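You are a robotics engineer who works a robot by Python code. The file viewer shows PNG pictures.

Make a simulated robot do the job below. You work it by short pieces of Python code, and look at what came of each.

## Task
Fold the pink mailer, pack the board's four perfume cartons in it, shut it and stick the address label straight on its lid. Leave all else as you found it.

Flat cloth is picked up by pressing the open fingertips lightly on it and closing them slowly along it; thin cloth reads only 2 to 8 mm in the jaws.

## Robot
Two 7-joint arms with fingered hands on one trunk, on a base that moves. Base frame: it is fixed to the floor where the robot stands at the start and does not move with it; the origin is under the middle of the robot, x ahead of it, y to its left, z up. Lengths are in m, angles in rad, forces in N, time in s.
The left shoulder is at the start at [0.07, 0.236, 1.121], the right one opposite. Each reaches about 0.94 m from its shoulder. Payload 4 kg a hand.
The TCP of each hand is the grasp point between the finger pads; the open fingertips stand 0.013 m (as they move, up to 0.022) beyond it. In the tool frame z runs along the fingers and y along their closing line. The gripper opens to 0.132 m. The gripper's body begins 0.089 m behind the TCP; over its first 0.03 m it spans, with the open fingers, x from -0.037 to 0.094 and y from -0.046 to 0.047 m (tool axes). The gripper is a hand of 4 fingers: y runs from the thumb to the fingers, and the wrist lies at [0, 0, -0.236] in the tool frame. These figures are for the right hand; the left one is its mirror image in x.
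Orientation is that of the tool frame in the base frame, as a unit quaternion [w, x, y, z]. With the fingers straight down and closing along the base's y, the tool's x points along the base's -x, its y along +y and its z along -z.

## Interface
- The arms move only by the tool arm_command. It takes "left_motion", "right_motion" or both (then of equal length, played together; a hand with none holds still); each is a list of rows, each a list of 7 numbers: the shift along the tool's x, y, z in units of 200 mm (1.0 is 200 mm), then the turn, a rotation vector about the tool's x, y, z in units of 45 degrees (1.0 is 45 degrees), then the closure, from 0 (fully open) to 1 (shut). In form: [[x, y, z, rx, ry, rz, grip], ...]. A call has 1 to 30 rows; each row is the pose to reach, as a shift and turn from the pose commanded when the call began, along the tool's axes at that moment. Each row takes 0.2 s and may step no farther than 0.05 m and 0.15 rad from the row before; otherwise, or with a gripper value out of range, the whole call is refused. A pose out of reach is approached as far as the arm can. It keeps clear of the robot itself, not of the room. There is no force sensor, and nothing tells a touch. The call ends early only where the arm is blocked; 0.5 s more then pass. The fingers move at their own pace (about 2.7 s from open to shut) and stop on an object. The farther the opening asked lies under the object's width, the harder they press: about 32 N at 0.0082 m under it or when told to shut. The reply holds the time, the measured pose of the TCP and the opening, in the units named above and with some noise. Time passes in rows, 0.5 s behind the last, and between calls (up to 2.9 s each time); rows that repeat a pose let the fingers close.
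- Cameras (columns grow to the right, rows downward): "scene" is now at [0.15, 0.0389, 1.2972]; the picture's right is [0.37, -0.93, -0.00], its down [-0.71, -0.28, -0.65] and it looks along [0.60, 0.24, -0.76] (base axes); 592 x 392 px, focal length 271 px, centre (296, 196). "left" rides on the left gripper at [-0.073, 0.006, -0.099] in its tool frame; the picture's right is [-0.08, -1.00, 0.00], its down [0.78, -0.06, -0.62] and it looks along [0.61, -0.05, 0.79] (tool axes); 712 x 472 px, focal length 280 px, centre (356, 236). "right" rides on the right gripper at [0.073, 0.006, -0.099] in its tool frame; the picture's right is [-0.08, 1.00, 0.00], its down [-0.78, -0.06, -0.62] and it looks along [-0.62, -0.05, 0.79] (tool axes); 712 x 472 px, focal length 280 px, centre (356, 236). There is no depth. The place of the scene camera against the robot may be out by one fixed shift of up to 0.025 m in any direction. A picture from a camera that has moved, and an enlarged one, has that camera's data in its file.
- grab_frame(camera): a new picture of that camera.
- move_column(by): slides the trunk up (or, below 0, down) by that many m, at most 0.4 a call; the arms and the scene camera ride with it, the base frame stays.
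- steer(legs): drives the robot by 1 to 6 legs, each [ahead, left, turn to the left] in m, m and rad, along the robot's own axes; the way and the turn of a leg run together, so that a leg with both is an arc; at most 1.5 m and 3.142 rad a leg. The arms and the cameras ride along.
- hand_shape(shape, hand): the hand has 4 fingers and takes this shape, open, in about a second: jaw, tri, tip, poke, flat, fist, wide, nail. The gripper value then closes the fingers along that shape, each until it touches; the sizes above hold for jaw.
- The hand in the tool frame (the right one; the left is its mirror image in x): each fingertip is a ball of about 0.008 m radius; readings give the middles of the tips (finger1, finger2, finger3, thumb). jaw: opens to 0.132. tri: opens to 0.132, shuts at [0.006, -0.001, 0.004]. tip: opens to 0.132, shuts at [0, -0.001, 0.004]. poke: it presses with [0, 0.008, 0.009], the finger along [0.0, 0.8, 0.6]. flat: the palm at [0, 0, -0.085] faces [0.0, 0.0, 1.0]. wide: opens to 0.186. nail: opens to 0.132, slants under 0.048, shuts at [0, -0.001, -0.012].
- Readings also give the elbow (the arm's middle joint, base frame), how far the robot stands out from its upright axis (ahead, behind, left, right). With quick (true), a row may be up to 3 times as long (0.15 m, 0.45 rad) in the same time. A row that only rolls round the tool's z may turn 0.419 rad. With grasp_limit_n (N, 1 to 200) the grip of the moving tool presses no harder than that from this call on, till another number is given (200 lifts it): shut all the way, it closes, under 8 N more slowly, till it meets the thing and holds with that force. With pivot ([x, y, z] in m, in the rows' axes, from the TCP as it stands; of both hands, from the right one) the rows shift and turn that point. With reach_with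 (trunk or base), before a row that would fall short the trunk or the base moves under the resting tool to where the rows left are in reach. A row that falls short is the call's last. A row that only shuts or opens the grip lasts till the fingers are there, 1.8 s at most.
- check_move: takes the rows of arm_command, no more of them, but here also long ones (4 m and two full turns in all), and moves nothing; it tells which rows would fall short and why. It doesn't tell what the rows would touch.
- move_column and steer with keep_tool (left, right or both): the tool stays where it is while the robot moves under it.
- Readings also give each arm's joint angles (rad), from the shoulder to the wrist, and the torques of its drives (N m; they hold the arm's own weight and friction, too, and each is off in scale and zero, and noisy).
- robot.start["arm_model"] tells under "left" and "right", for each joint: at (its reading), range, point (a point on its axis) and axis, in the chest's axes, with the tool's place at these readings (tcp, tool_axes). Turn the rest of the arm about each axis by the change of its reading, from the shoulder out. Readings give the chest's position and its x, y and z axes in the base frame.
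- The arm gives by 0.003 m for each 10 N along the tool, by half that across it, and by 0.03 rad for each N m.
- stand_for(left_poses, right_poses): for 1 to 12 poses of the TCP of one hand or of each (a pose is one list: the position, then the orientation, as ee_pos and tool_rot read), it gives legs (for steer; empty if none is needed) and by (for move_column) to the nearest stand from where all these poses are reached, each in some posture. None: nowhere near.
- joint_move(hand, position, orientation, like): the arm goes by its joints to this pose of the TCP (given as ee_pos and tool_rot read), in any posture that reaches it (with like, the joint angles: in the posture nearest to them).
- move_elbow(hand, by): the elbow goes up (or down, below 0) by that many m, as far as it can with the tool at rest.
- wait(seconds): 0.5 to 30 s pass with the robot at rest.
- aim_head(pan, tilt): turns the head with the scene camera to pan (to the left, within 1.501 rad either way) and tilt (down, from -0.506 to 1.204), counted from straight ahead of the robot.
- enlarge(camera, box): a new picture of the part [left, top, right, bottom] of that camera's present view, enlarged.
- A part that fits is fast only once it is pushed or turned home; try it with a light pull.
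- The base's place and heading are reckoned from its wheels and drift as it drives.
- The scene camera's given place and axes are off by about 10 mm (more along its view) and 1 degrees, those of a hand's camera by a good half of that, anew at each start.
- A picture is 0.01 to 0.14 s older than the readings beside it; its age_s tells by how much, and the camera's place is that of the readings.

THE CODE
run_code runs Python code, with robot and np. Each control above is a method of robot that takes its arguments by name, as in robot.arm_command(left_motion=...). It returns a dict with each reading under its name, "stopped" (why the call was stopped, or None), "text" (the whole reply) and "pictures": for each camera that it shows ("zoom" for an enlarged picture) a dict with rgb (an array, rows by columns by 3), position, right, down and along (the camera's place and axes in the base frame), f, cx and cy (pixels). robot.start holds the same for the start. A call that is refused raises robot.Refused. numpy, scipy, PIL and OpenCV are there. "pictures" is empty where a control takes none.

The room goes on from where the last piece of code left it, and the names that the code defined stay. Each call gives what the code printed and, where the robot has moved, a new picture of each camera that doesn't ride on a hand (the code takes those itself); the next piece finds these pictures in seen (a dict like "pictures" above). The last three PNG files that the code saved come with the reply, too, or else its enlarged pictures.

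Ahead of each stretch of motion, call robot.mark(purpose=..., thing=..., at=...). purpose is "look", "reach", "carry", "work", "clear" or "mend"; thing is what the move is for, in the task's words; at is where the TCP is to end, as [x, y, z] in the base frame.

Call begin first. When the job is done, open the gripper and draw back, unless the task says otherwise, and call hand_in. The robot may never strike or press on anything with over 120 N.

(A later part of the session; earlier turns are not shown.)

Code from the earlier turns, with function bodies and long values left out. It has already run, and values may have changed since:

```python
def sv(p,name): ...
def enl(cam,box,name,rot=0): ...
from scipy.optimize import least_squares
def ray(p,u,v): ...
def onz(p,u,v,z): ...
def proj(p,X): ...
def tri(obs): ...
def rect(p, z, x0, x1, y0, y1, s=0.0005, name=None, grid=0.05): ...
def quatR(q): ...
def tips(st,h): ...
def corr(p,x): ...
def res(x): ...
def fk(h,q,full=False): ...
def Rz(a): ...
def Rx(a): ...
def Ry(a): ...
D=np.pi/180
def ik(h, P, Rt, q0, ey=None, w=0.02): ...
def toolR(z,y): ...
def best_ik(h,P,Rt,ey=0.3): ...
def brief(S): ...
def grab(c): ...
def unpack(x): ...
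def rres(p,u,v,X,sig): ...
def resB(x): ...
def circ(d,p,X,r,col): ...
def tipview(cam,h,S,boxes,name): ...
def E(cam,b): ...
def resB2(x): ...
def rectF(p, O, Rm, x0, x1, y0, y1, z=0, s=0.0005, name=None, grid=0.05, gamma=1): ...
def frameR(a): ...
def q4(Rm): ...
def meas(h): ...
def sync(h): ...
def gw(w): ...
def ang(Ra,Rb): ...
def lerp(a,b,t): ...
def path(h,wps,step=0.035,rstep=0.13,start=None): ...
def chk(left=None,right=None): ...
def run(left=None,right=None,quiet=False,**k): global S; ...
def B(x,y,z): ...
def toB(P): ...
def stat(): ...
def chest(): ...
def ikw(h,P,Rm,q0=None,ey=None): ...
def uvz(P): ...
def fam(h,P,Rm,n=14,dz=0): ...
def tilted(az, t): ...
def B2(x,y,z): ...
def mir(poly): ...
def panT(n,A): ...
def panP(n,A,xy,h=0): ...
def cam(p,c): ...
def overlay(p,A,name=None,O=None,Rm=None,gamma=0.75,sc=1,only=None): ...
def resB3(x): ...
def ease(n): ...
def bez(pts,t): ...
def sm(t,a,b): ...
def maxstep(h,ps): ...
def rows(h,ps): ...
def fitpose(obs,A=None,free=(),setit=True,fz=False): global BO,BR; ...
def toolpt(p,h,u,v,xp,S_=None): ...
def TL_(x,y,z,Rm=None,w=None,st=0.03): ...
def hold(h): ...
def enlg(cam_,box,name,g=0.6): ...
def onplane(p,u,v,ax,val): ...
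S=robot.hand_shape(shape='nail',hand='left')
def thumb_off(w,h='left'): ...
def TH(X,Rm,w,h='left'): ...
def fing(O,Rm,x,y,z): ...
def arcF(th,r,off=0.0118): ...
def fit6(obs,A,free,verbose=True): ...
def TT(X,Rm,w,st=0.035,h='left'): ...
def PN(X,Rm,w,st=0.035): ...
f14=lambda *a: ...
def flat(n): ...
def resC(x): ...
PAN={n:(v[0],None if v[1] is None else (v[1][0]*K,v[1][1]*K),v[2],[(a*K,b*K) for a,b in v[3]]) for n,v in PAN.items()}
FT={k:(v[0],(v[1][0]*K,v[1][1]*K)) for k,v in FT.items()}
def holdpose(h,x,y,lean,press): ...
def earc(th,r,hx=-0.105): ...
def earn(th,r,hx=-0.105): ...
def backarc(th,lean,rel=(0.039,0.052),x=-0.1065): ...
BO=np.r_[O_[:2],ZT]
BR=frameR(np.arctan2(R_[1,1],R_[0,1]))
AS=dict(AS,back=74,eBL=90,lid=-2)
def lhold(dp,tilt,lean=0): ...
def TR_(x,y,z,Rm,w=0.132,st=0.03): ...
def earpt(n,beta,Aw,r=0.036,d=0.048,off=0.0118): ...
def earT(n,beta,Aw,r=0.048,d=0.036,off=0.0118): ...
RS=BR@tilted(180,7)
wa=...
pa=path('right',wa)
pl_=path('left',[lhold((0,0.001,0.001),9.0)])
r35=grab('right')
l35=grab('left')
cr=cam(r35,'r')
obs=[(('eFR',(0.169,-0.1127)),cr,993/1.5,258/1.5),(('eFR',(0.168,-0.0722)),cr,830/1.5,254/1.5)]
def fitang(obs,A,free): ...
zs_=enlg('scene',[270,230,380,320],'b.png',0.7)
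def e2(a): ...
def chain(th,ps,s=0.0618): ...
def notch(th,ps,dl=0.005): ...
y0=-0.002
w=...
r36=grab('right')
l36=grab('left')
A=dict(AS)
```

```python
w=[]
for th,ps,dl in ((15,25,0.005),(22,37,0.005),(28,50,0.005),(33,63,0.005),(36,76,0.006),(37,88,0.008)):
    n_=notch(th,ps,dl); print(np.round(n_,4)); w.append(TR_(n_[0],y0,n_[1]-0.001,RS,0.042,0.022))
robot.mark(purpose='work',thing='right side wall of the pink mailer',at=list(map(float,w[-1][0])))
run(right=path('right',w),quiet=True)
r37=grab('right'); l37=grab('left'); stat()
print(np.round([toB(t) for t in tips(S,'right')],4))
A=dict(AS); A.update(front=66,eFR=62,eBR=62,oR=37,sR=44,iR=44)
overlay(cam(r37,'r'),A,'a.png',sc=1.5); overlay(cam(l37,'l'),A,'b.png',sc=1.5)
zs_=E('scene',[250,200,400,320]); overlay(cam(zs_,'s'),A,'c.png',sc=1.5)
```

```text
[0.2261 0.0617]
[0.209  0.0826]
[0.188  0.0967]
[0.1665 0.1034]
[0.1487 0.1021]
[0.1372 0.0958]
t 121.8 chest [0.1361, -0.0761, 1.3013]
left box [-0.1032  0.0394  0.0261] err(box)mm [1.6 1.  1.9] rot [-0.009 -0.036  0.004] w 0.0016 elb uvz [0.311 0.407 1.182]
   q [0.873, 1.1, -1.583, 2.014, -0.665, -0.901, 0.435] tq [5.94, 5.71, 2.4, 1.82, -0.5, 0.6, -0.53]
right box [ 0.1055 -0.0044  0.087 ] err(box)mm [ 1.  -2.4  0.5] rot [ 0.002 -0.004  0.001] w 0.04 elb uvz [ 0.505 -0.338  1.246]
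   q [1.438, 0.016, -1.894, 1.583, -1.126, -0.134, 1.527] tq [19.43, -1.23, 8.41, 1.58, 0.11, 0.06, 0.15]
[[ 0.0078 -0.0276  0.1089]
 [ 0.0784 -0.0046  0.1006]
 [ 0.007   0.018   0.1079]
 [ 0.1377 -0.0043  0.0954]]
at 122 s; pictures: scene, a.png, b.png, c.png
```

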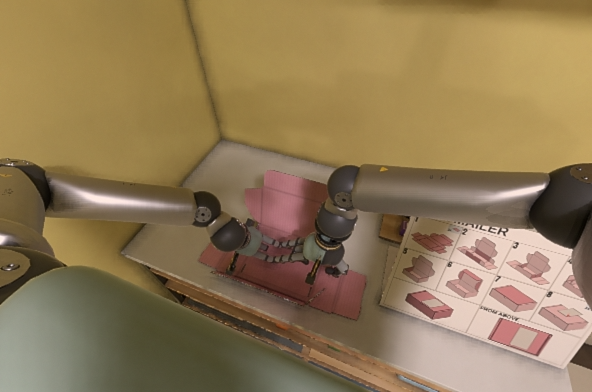

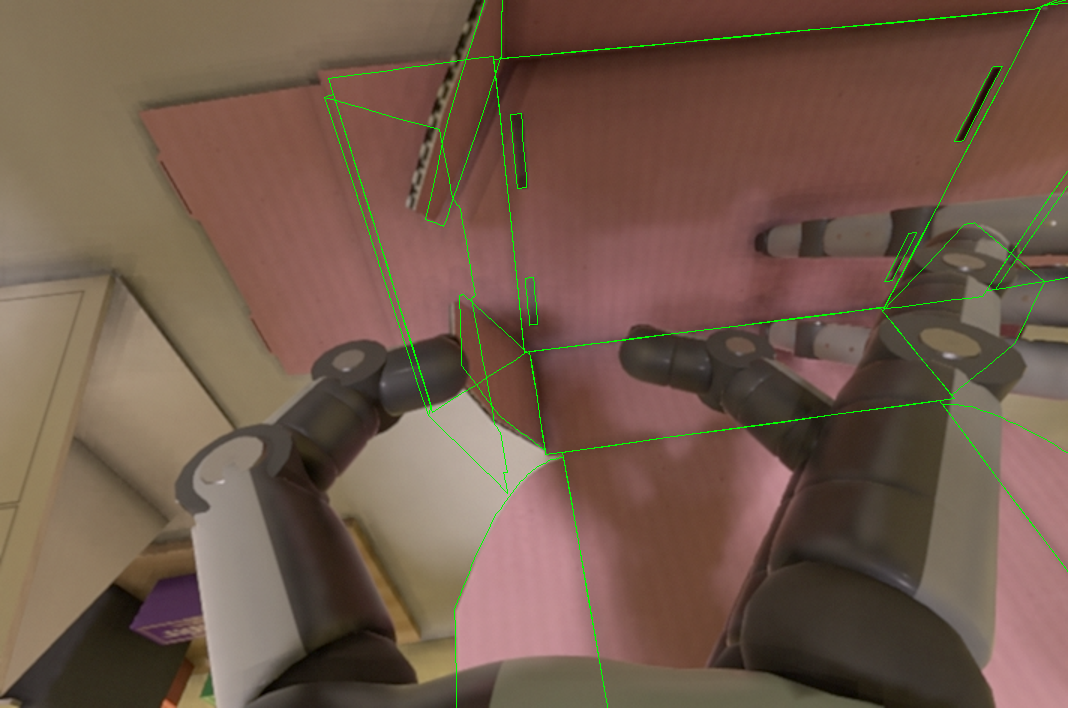

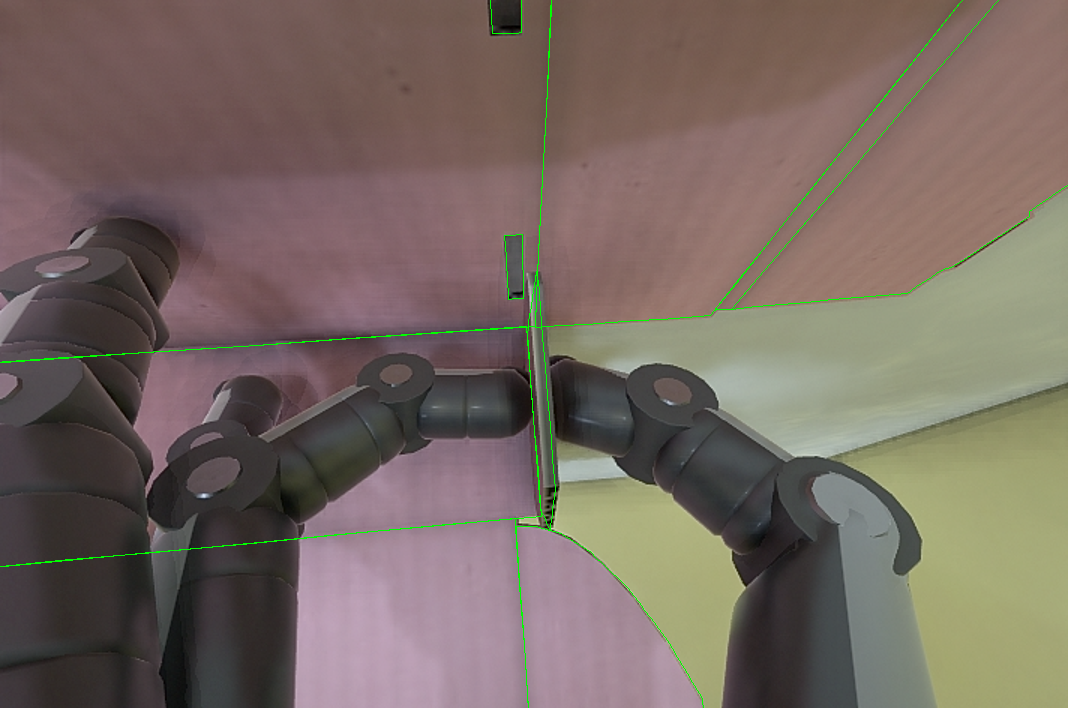

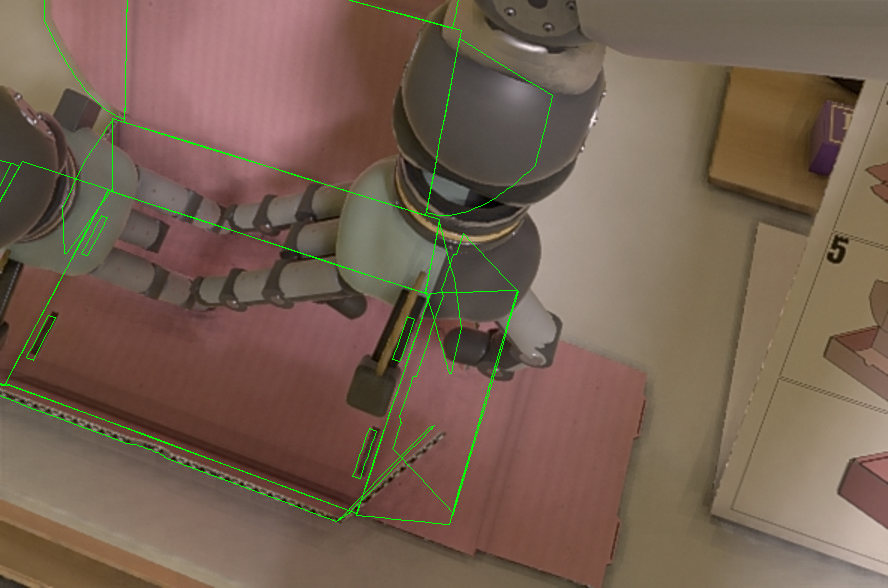

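```python
cr=cam(r37,'r'); cs=cam(zs_,'s')
za=enlg('right',[70,20,290,270],'a.png',0.6)
zb=enlg('scene',[300,255,380,325],'b.png',0.7)
obs=[('iFR',cr,141/1.5,107/1.5),('iBR',cr,285/1.5,374/1.5),(('oR',(0.170,-0.0697)),cr,319/1.5,70/1.5)]
A=dict(AS); A.update(oR=10,sR=3,iR=3)
def fitang(obs,A,free,tie=None):
    A=dict(A)
    def mk(x):
        AA=dict(A); AA.update(zip(free,x))
        for a,b in (tie or {}).items(): AA[a]=AA[b]
        return AA
    def f(x):
        AA=mk(x); r=[]
        for n,p,u,v in obs:
            pn,xy=FT[n] if isinstance(n,str) else n
            r+=rres(p,u,v,BO+BR@panP(pn,AA,xy)[0],0.001)
        return np.r_[r,(x-[A.get(k,0) for k in free])/100]
    s=least_squares(f,[A.get(k,0) for k in free]); A=mk(s.x)
    print({k:round(float(A[k]),1) for k in free},'res',np.round(np.linalg.norm(s.fun[:3*len(obs)].reshape(-1,3),axis=1),1)); return A
A=fitang(obs,A,['oR','sR'],{'iR':'sR'})
print(panP('iR',A,(0.2377,0)),panP('oR',A,(0.17,0)))
overlay(cr,A,'c.png',sc=1.5)
```

```text
{'oR': 1.3, 'sR': -1.1} res [2.2 1.7 0.7]
[[0.2377 0.     0.0004]] [[0.17   0.     0.0014]]
at 122 s; pictures: a.png, b.png, c.png
```

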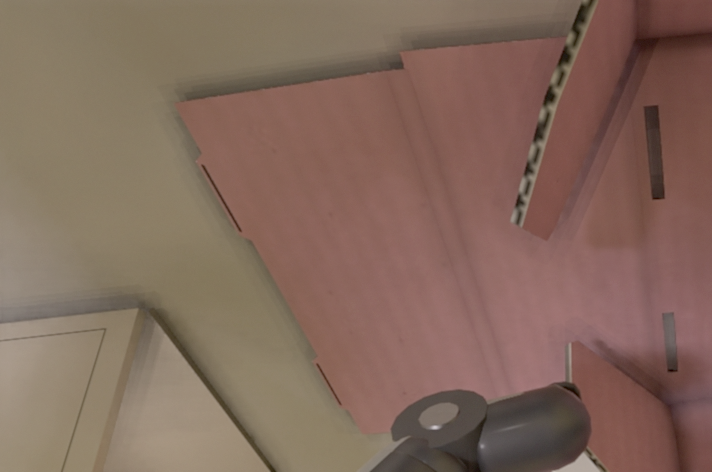

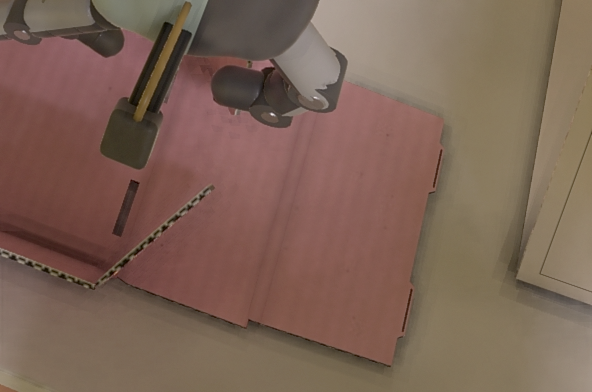

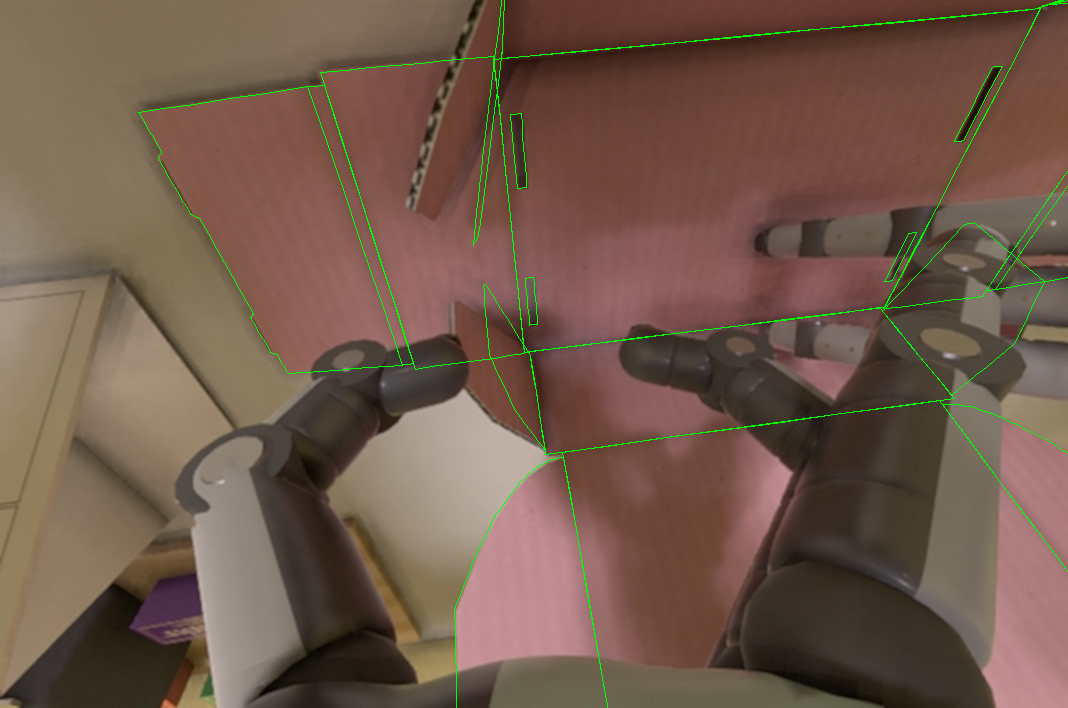

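```python
AS.update(front=67,eFR=58,eBR=58)
def RT(t,az=180): return BR@tilted(az,t)
def notch2(al,t,dl=0.004):
    e=np.array([0.1759,-0.0015])+(0.0618-dl)*e2(al)
    return e+0.0100*e2(38-(t-7))+0.0015*e2(al-90)*np.sin(al*D)
w0=[TR_(0.19,y0,0.09,RS,0.042,0.04),TR_(0.238,y0,0.055,RS,0.042,0.04),TR_(0.2535,y0,0.018,RS,0.042,0.03),TR_(0.2525,y0,0.004,RS,0.042,0.015)]
w=[TR_(0.2465,y0,0.004,RS,0.042,0.007),TR_(0.2395,y0,0.004,RS,0.042,0.004)]
for al,t,dl in ((7,7,0.006),(16,7,0.005),(27,9,0.004),(40,12,0.004),(53,15,0.004)):
    n_=notch2(al,t,dl); print(np.round(n_,4)); w.append(TR_(n_[0],y0,n_[1]-0.001,RT(t),0.042,0.016))
robot.mark(purpose='mend',thing='right side wall of the pink mailer',at=list(map(float,w0[-1][0])))
p0=path('right',w0); p1=path('right',w,start=p0[-1])
run(right=p0+p1,quiet=True)
r38=grab('right'); stat()
print(np.round([toB(t) for t in tips(S,'right')],4))
A=dict(AS); A.update(oR=3,sR=20,iR=30)
overlay(cam(r38,'r'),A,'a.png',sc=1.5)
zs_=E('scene',[280,230,400,330]); overlay(cam(zs_,'s'),A,'c.png',sc=1.5)
```

```text
[0.2392 0.0113]
[0.2385 0.0199]
[0.2358 0.03  ]
[0.2292 0.0404]
[0.2203 0.0489]
t 125.3 chest [0.135, -0.0783, 1.2975]
left box [-0.1029  0.0398  0.0265] err(box)mm [1.8 1.5 2.3] rot [-0.008 -0.031  0.001] w 0.0016 elb uvz [0.305 0.408 1.182]
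   q [0.878, 1.103, -1.578, 2.018, -0.679, -0.897, 0.438] tq [5.79, 4.92, 2.7, 2.06, -0.58, 0.43, -0.4]
right box [ 0.1911 -0.0024  0.0465] err(box)mm [ 4.4 -0.4  2.2] rot [ 0.004 -0.015 -0.007] w 0.0414 elb uvz [ 0.488 -0.45   1.223]
   q [1.382, 0.34, -1.97, 1.761, -0.899, -0.211, 1.328] tq [16.99, -4.18, 8.49, 3.17, 2.53, 0.4, 0.2]
[[ 0.0969 -0.025   0.0807]
 [ 0.166  -0.0025  0.0635]
 [ 0.0964  0.0206  0.0799]
 [ 0.2203 -0.0027  0.0553]]
at 126 s; pictures: scene, a.png, c.png
```

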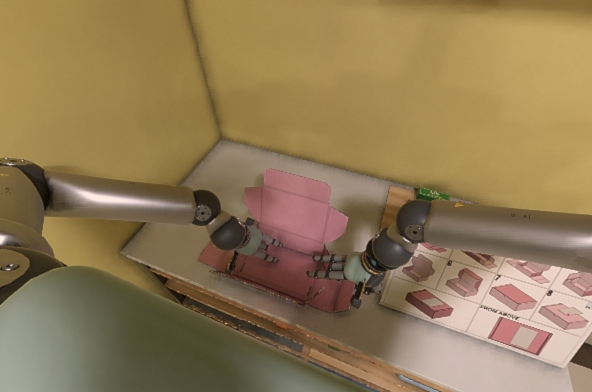

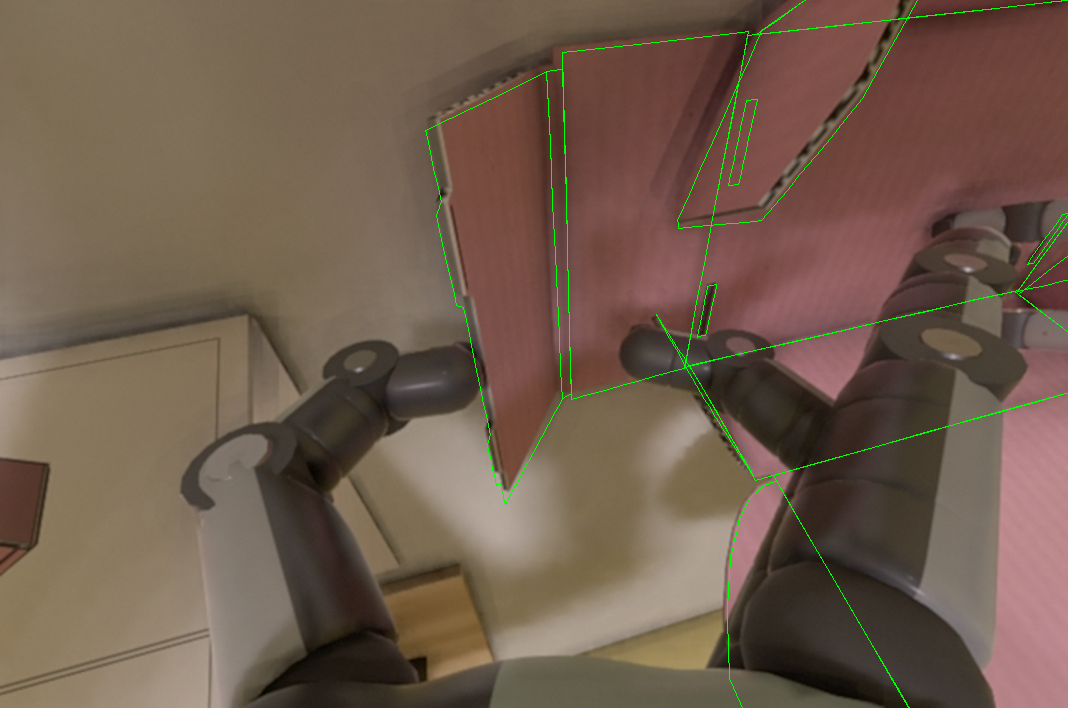

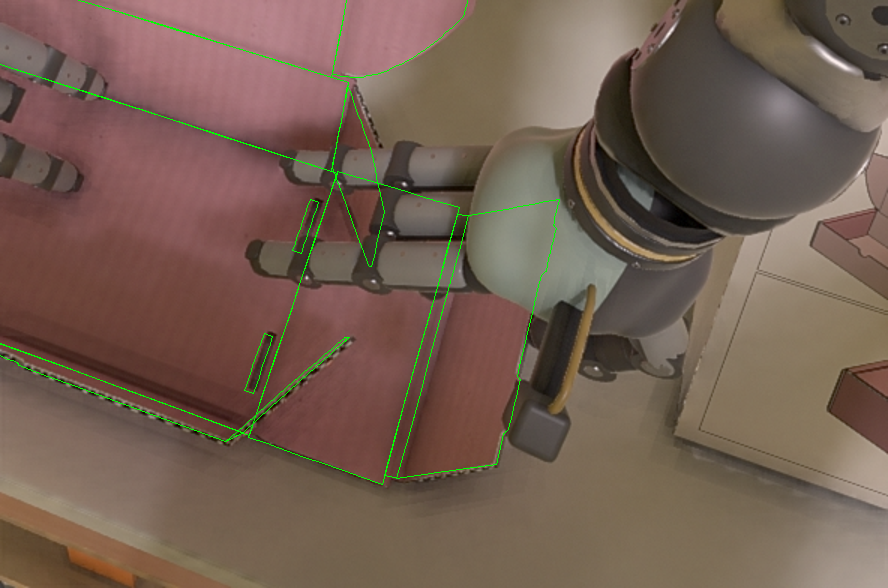

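```python
print(S['right_fingertips'])
za=enlg('right',[255,180,375,290],'a.png',0.55)
zb=enlg('right',[270,15,400,130],'b.png',0.55)
cr=cam(r38,'r')
obs=[('iFR',cr,441/1.5,121/1.5),('iBR',cr,507/1.5,490/1.5),(('oR',(0.170,-0.0697)),cr,555/1.5,48/1.5)]
A=fitang(obs,A,['oR','sR','iR'])
print(panP('iR',A,(0.2377,0)))
```

```text
[[0.0231, 0.0996, -0.0103], [0.0002, 0.0285, -0.0103], [-0.0225, 0.1002, -0.0091], [0.0, -0.0261, -0.0157]]
{'oR': -3.9, 'sR': 33.2, 'iR': 26.0} res [1.1 0.7 0.9]
[[0.2102 0.     0.0494]]
at 127 s; pictures: a.png, b.png
```

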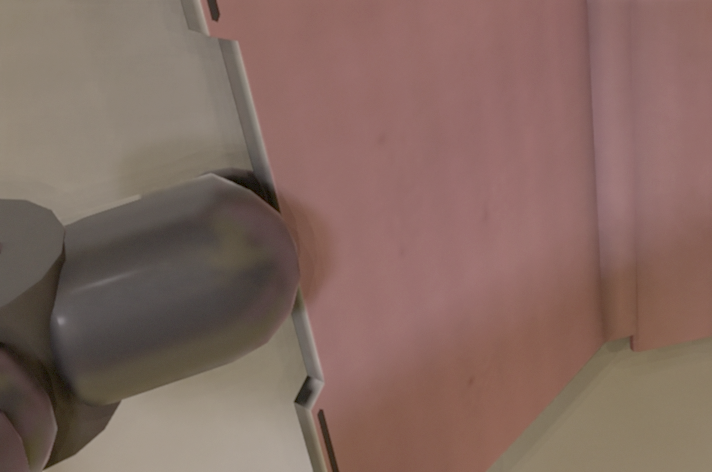

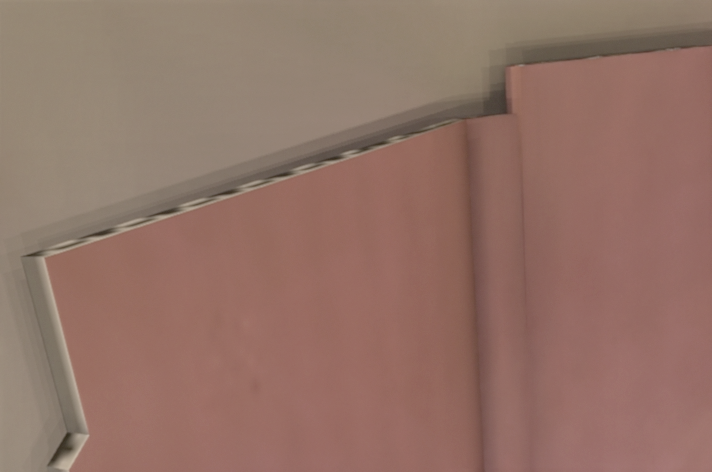

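```python
def face(th,ps,s,off=0.0125):
    return chain(th,ps,s)[3]+off*e2(th+ps-90)
w=[]
for al,t,dl in ((66,18,0.003),(80,22,0.002),(94,26,0.002)):
    n_=notch2(al,t,dl); print(np.round(n_,4)); w.append(TR_(n_[0],y0,n_[1]-0.001,RT(t),0.042,0.018))
for th,ps,s_,t in ((0,104,0.055,29),(6,102,0.047,31),(20,92,0.044,33),(36,82,0.043,35),(52,74,0.041,38),(64,70,0.040,40)):
    n_=face(th,ps,s_); print(np.round(n_,4)); w.append(TR_(n_[0],y0,n_[1]-0.001,RT(t),0.042,0.024))
p1=path('right',w); t=chk(right=p1)
for p in p1[::2]:
    st_={'right_tool_rot':q4(p[1]),'right_fingertips':S['right_fingertips'],'right_ee_pos':p[0]}
    print(np.round([toB(t) for t in tips(st_,'right')],3).tolist())
```

```text
[0.21   0.0562]
[0.1969 0.061 ]
[0.1827 0.0615]
[0.1725 0.0595]
[0.1702 0.0585]
[0.1637 0.0707]
[0.1503 0.0847]
[0.1322 0.094 ]
[0.1153 0.0978]
every row is in reach
right fingertips at the last pose, as now bent (base frame): [[0.433, 0.247, 0.934], [0.476, 0.205, 0.888], [0.475, 0.265, 0.934], [0.496, 0.159, 0.846]]
[[0.085, -0.025, 0.094], [0.152, -0.002, 0.072], [0.084, 0.021, 0.093], [0.206, -0.002, 0.06]]
[[0.064, -0.025, 0.116], [0.128, -0.002, 0.085], [0.063, 0.021, 0.115], [0.179, -0.002, 0.066]]
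[[0.057, -0.025, 0.123], [0.118, -0.002, 0.087], [0.056, 0.021, 0.123], [0.167, -0.002, 0.063]]
[[0.042, -0.025, 0.157], [0.1, -0.002, 0.117], [0.041, 0.02, 0.157], [0.148, -0.002, 0.09]]
[[0.014, -0.025, 0.18], [0.068, -0.002, 0.134], [0.012, 0.021, 0.179], [0.113, -0.002, 0.103]]
at 127 s; pictures: scene
```

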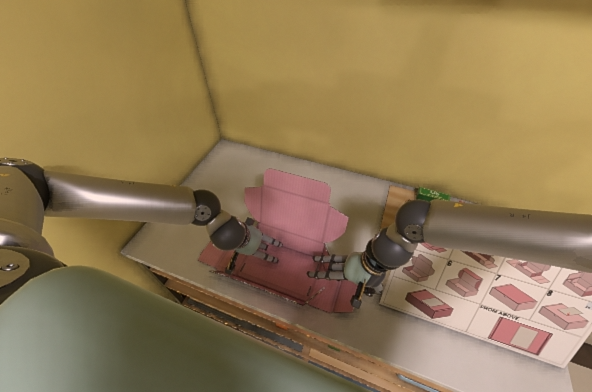

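```python
w=w[:3]
for th,ps,s_,t in ((0,104,0.053,29),(0,107,0.040,31)):
    n_=face(th,ps,s_); print(np.round(n_,4)); w.append(TR_(n_[0],y0,n_[1]-0.001,RT(t),0.042,0.016))
robot.mark(purpose='work',thing='right side wall of the pink mailer',at=list(map(float,w[-1][0])))
run(right=path('right',w),quiet=True)
r39=grab('right'); stat()
print(np.round([toB(t) for t in tips(S,'right')],4))
A=dict(AS); A.update(oR=0,sR=53,iR=53)
overlay(cam(r39,'r'),A,'a.png',sc=1.5)
zs_=E('scene',[280,230,400,330]); overlay(cam(zs_,'s'),A,'c.png',sc=1.5)
```

```text
[0.1729 0.0576]
[0.1738 0.0451]
t 128.1 chest [0.1355, -0.0774, 1.2995]
left box [-0.1031  0.0398  0.0264] err(box)mm [1.6 1.4 2.2] rot [-0.008 -0.031  0.001] w 0.0015 elb uvz [0.306 0.405 1.181]
   q [0.874, 1.101, -1.581, 2.016, -0.672, -0.901, 0.436] tq [5.72, 4.64, 2.57, 1.6, -0.49, 0.37, -0.48]
right box [ 0.142  -0.0019  0.0498] err(box)mm [ 1.6  0.1 -0.1] rot [ 0.003 -0.004 -0.006] w 0.0392 elb uvz [ 0.469 -0.484  1.195]
   q [1.274, 0.436, -1.932, 1.756, -0.613, -0.162, 1.14] tq [17.73, -0.22, 8.45, 4.42, 1.12, 0.3, 0.25]
[[ 0.0614 -0.0244  0.1111]
 [ 0.1228 -0.0021  0.0732]
 [ 0.0606  0.0215  0.1098]
 [ 0.1738 -0.0018  0.0455]]
at 128 s; pictures: scene, a.png, c.png
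```

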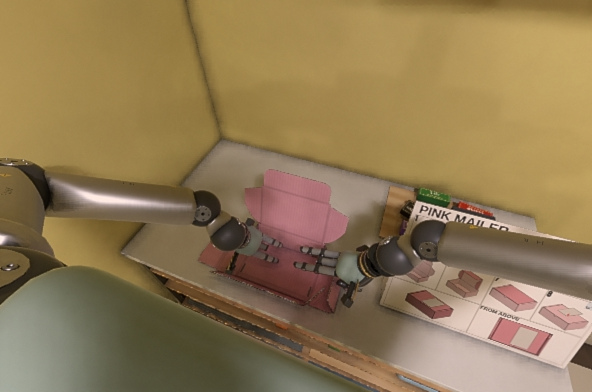

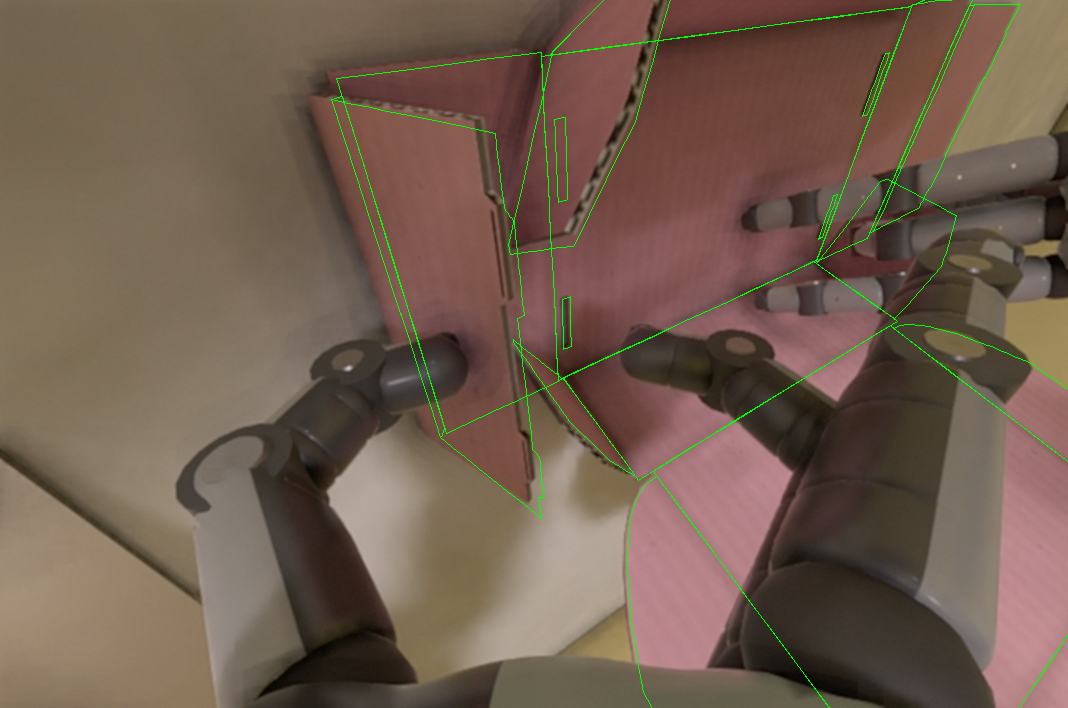

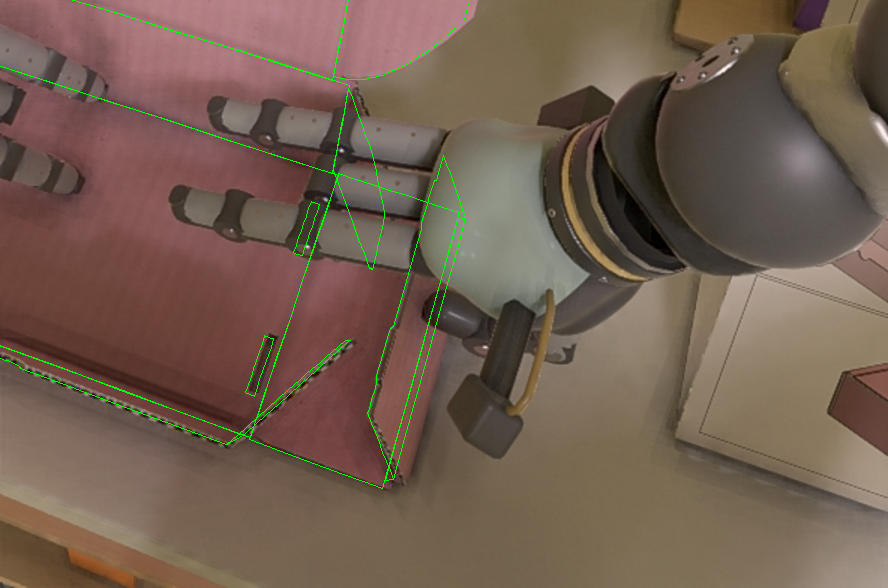

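```python
w=[]
for th,ps,s_,t in ((12,98,0.040,33),(26,90,0.040,35),(40,82,0.040,37),(54,74,0.040,39),(66,68,0.040,41)):
    n_=face(th,ps,s_); print(np.round(n_,4)); w.append(TR_(n_[0],y0,n_[1]-0.001,RT(t),0.042,0.024))
robot.mark(purpose='work',thing='right side wall of the pink mailer',at=list(map(float,w[-1][0])))
run(right=path('right',w),quiet=True)
r40=grab('right'); l40=grab('left'); stat()
print(np.round([toB(t) for t in tips(S,'right')],4))
A=dict(AS); A.update(oR=66,sR=34,iR=34,eFR=78,eBR=78)
overlay(cam(r40,'r'),A,'a.png',sc=1.5)
zs_=E('scene',[270,220,390,320]); overlay(cam(zs_,'s'),A,'c.png',sc=1.5)
```

```text
[0.1696 0.0585]
[0.1593 0.0728]
[0.1458 0.0849]
[0.1294 0.094 ]
[0.1132 0.0987]
t 129.6 chest [0.1355, -0.0762, 1.2992]
left box [-0.1031  0.0397  0.0264] err(box)mm [1.6 1.4 2.2] rot [-0.008 -0.031  0.001] w 0.0015 elb uvz [0.309 0.402 1.18 ]
   q [0.876, 1.101, -1.578, 2.019, -0.679, -0.902, 0.442] tq [5.65, 5.35, 2.49, 1.34, -0.51, 0.27, -0.51]
right box [ 0.0817 -0.0011  0.1094] err(box)mm [0.3 0.9 0.3] rot [ 0.002 -0.005 -0.003] w 0.041 elb uvz [ 0.476 -0.477  1.197]
   q [1.278, 0.426, -1.85, 1.805, -0.541, -0.126, 1.169] tq [19.18, -0.06, 8.85, 3.81, 1.25, 0.37, 0.32]
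[[ 0.013  -0.0238  0.1838]
 [ 0.0668 -0.0013  0.1358]
 [ 0.0119  0.0221  0.1826]
 [ 0.112  -0.0013  0.0986]]
at 130 s; pictures: scene, a.png, c.png
```

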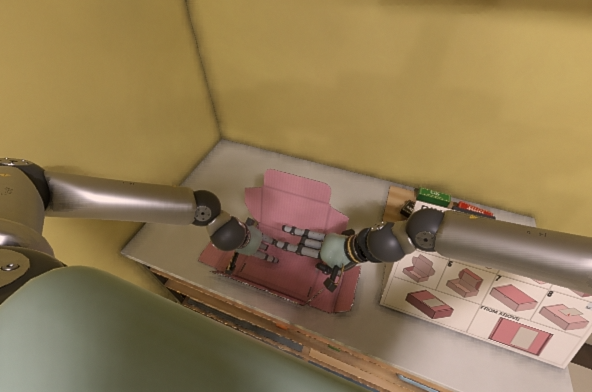

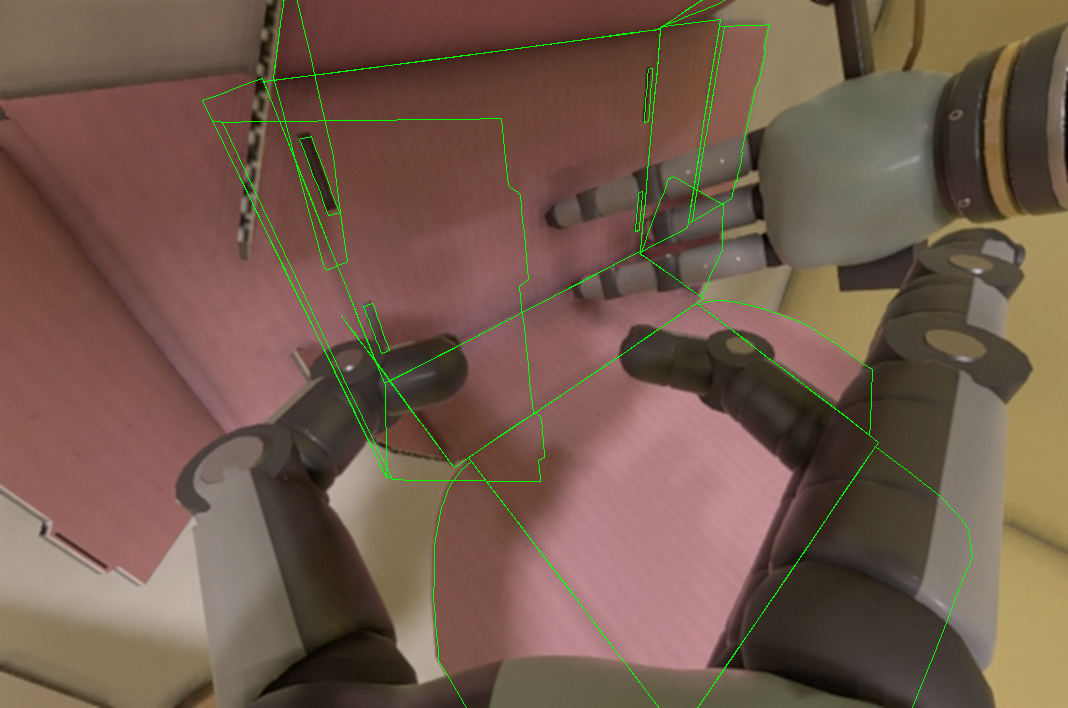

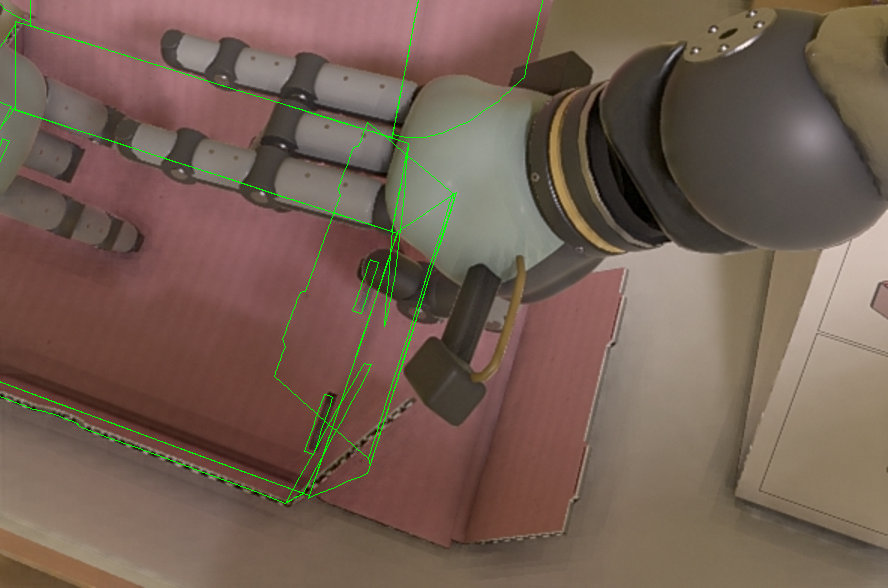

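```python
cs=cam(zs_,'s'); cr=cam(r40,'r')
obs=[('iFR',cs,565/1.5+0,534/1.5),('iBR',cs,624/1.5,269/1.5),(('oR',(0.170,-0.0697)),cs,447/1.5,546/1.5),(('iR',(0.2402,0.0474)),cr,143/1.5,583/1.5),(('oR',(0.170,-0.0697)),cr,0/1.5,100/1.5),('iBR',cr,143/1.5,583/1.5)]
A=dict(AS); A.update(oR=3,sR=20,iR=20)
A=fitang([obs[i] for i in (0,1,2,4,5)],A,['oR','sR','iR'])
print(panP('iR',A,(0.2377,0)),panP('oR',A,(0.17,0)))
overlay(cr,A,'a.png',sc=1.5); overlay(cs,A,'c.png',sc=1.5)
zb=enlg('scene',[295,285,365,325],'b.png',0.6)
```

```text
{'oR': 1.9, 'sR': -26.4, 'iR': 73.2} res [1.4 1.4 2.1 2.6 1.6]
[[0.2161 0.     0.046 ]] [[0.17   0.     0.0021]]
at 130 s; pictures: a.png, c.png, b.png
```

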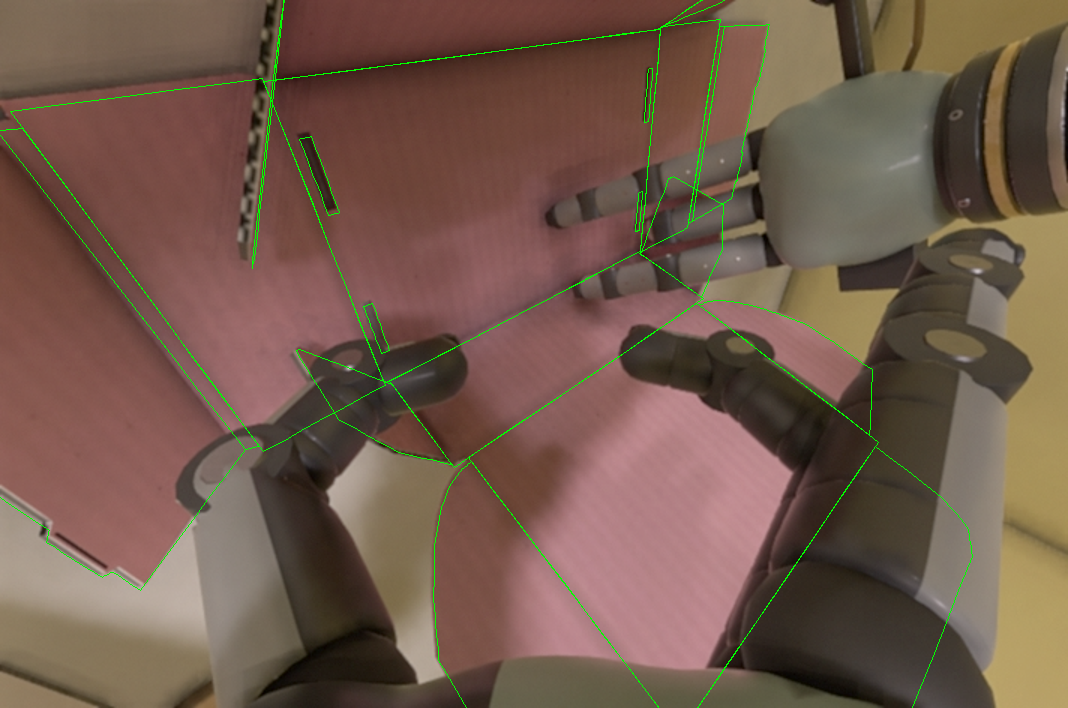

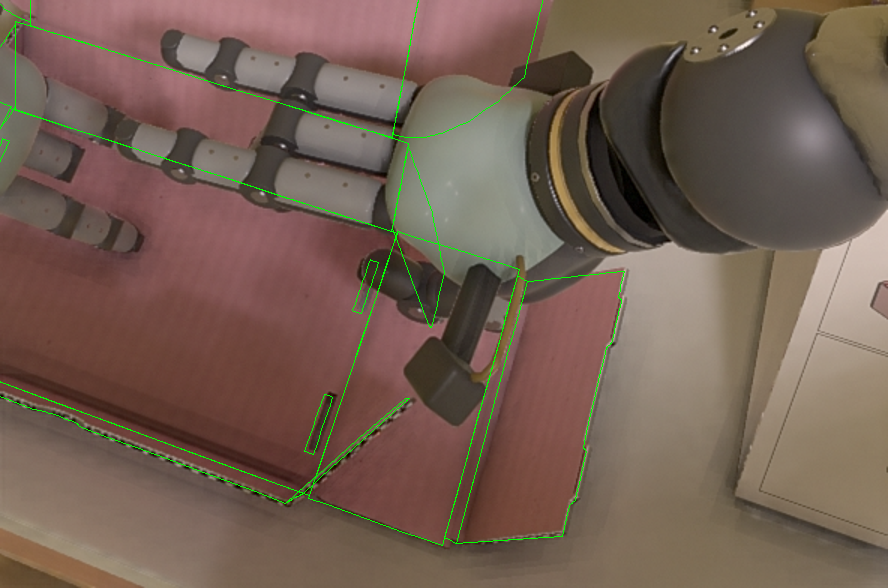

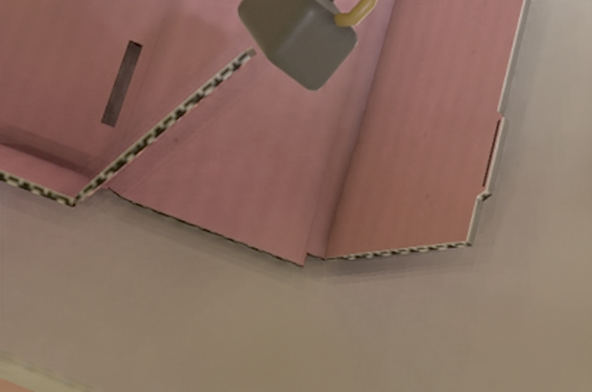

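```python
def chain2(th,a1,al,s=0.0618):
    H=np.array([0.1077,-0.0015]); a=H+0.0623*e2(th); b=a+0.0059*e2(th+a1); return H,a,b,b+s*e2(al)
def PR_(x,z,t,w,st=0.03,y=None): return PN(B(x,y0 if y is None else y,z),RT(t),w,st)
w0=[TR_(0.17,y0,0.092,RT(32),0.042,0.04),TR_(0.218,y0,0.072,RT(24),0.042,0.04),TR_(0.237,y0,0.052,RT(20),0.042,0.03),TR_(0.232,y0,0.032,RT(20),0.040,0.02)]
pp=chain2(0,5,70,0.039)[3]; print(pp)
w0+=[PR_(pp[0]+0.002,pp[1],20,0.028,0.02),PR_(pp[0],pp[1],20,0.0,0.02)]
p0=path('right',w0); p0+=[p0[-1]]
robot.mark(purpose='mend',thing='right side wall of the pink mailer',at=list(map(float,p0[-1][0])))
run(right=p0,quiet=True)
r41=grab('right'); stat()
print(np.round([toB(t) for t in tips(S,'right')],4))
A=dict(AS); A.update(oR=0,sR=5,iR=65)
overlay(cam(r41,'r'),A,'a.png',sc=1.5)
```

```text
[0.1892 0.0357]
t 133.6 chest [0.1362, -0.0759, 1.2969]
left box [-0.1031  0.0398  0.0263] err(box)mm [1.6 1.4 2.1] rot [-0.008 -0.031  0.001] w 0.0015 elb uvz [0.309 0.402 1.18 ]
   q [0.878, 1.103, -1.578, 2.021, -0.682, -0.902, 0.445] tq [5.67, 5.77, 2.4, 1.51, -0.58, 0.32, -0.46]
right box [ 0.1832 -0.002   0.0258] err(box)mm [-0.9 -0.   1.1] rot [ 0.003  0.002 -0.006] w 0.0012 elb uvz [ 0.477 -0.471  1.203]
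   q [1.316, 0.396, -1.984, 1.738, -0.75, -0.208, 1.21] tq [17.48, 0.83, 6.64, 3.39, -0.27, 0.25, 0.17]
[[ 0.1043 -0.025   0.0522]
 [ 0.1846 -0.0023  0.0409]
 [ 0.1058  0.0216  0.051 ]
 [ 0.1987 -0.0018  0.0345]]
at 134 s; pictures: scene, a.png
```

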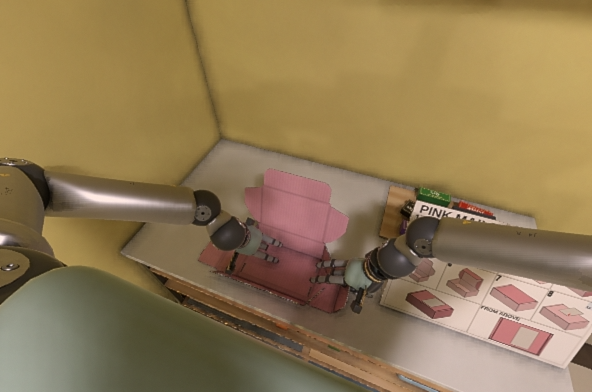

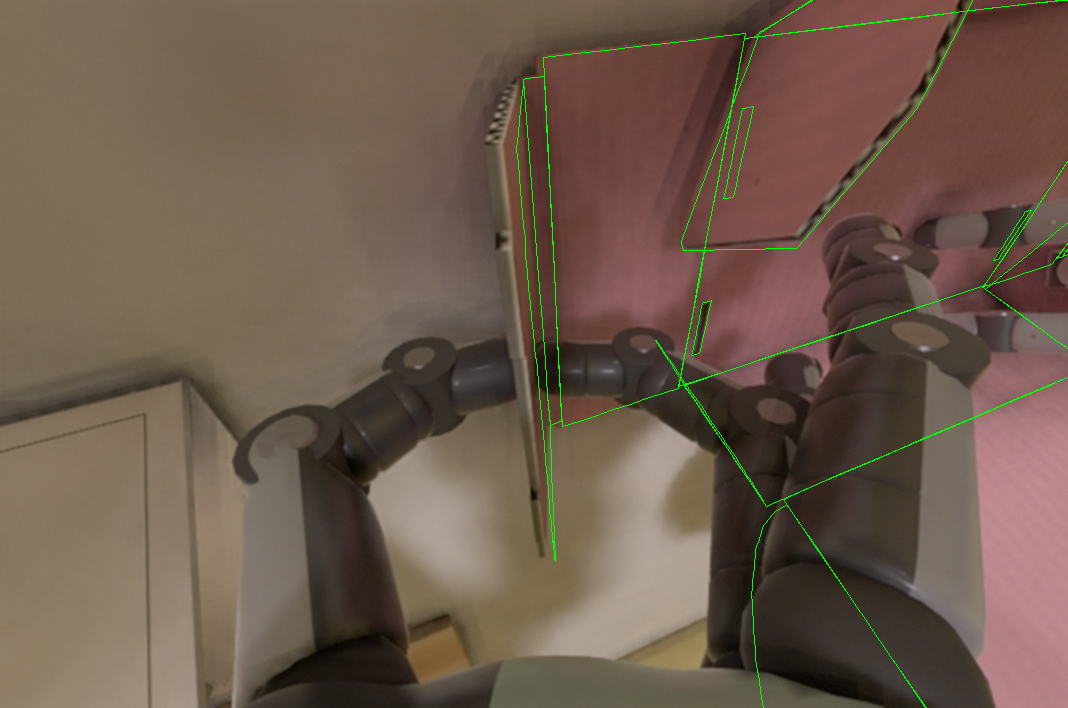

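```python
w=[]
for th,al,t in ((10,72,18),(24,78,15),(40,85,11),(56,93,7),(72,102,3),(86,110,0)):
    pp=chain2(th,5,al,0.0395)[3]; print(np.round(pp,4)); w.append(PR_(pp[0],pp[1],t,0.0,0.022))
robot.mark(purpose='work',thing='right side wall of the pink mailer',at=list(map(float,w[-1][0])))
run(right=path('right',w),quiet=True)
r42=grab('right'); l42=grab('left'); stat()
print(np.round([toB(t) for t in tips(S,'right')],4))
A=dict(AS); A.update(oR=86,sR=5,iR=19,eFR=88,eBR=88)
overlay(cam(r42,'r'),A,'a.png',sc=1.5); overlay(cam(l42,'l'),A,'b.png',sc=1.5)
zs_=E('scene',[270,220,390,320]); overlay(cam(zs_,'s'),A,'c.png',sc=1.5)
```

```text
[0.187  0.0484]
[0.178  0.0653]
[0.163  0.0821]
[0.1433 0.0948]
[0.1201 0.1021]
[0.0984 0.1037]
t 135.7 chest [0.1338, -0.0769, 1.298]
left box [-0.1032  0.0397  0.0261] err(box)mm [1.5 1.4 1.9] rot [-0.005 -0.031  0.007] w 0.0017 elb uvz [0.309 0.404 1.18 ]
   q [0.876, 1.098, -1.578, 2.018, -0.681, -0.908, 0.447] tq [5.63, 6.01, 2.84, 1.8, -0.68, 0.54, -0.55]
right box [ 0.0987 -0.0026  0.0935] err(box)mm [ 1.3 -0.6  1.8] rot [ 0.002 -0.011 -0.008] w 0.0 elb uvz [ 0.501 -0.291  1.257]
   q [1.477, -0.122, -1.906, 1.464, -1.248, -0.061, 1.58] tq [17.45, 0.18, 6.81, 1.06, 0.67, -0.38, 0.31]
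[[ 0.0216 -0.0252  0.0886]
 [ 0.0958 -0.0028  0.1077]
 [ 0.0206  0.0219  0.0892]
 [ 0.1098 -0.0029  0.1066]]
at 136 s; pictures: scene, a.png, b.png, c.png
```

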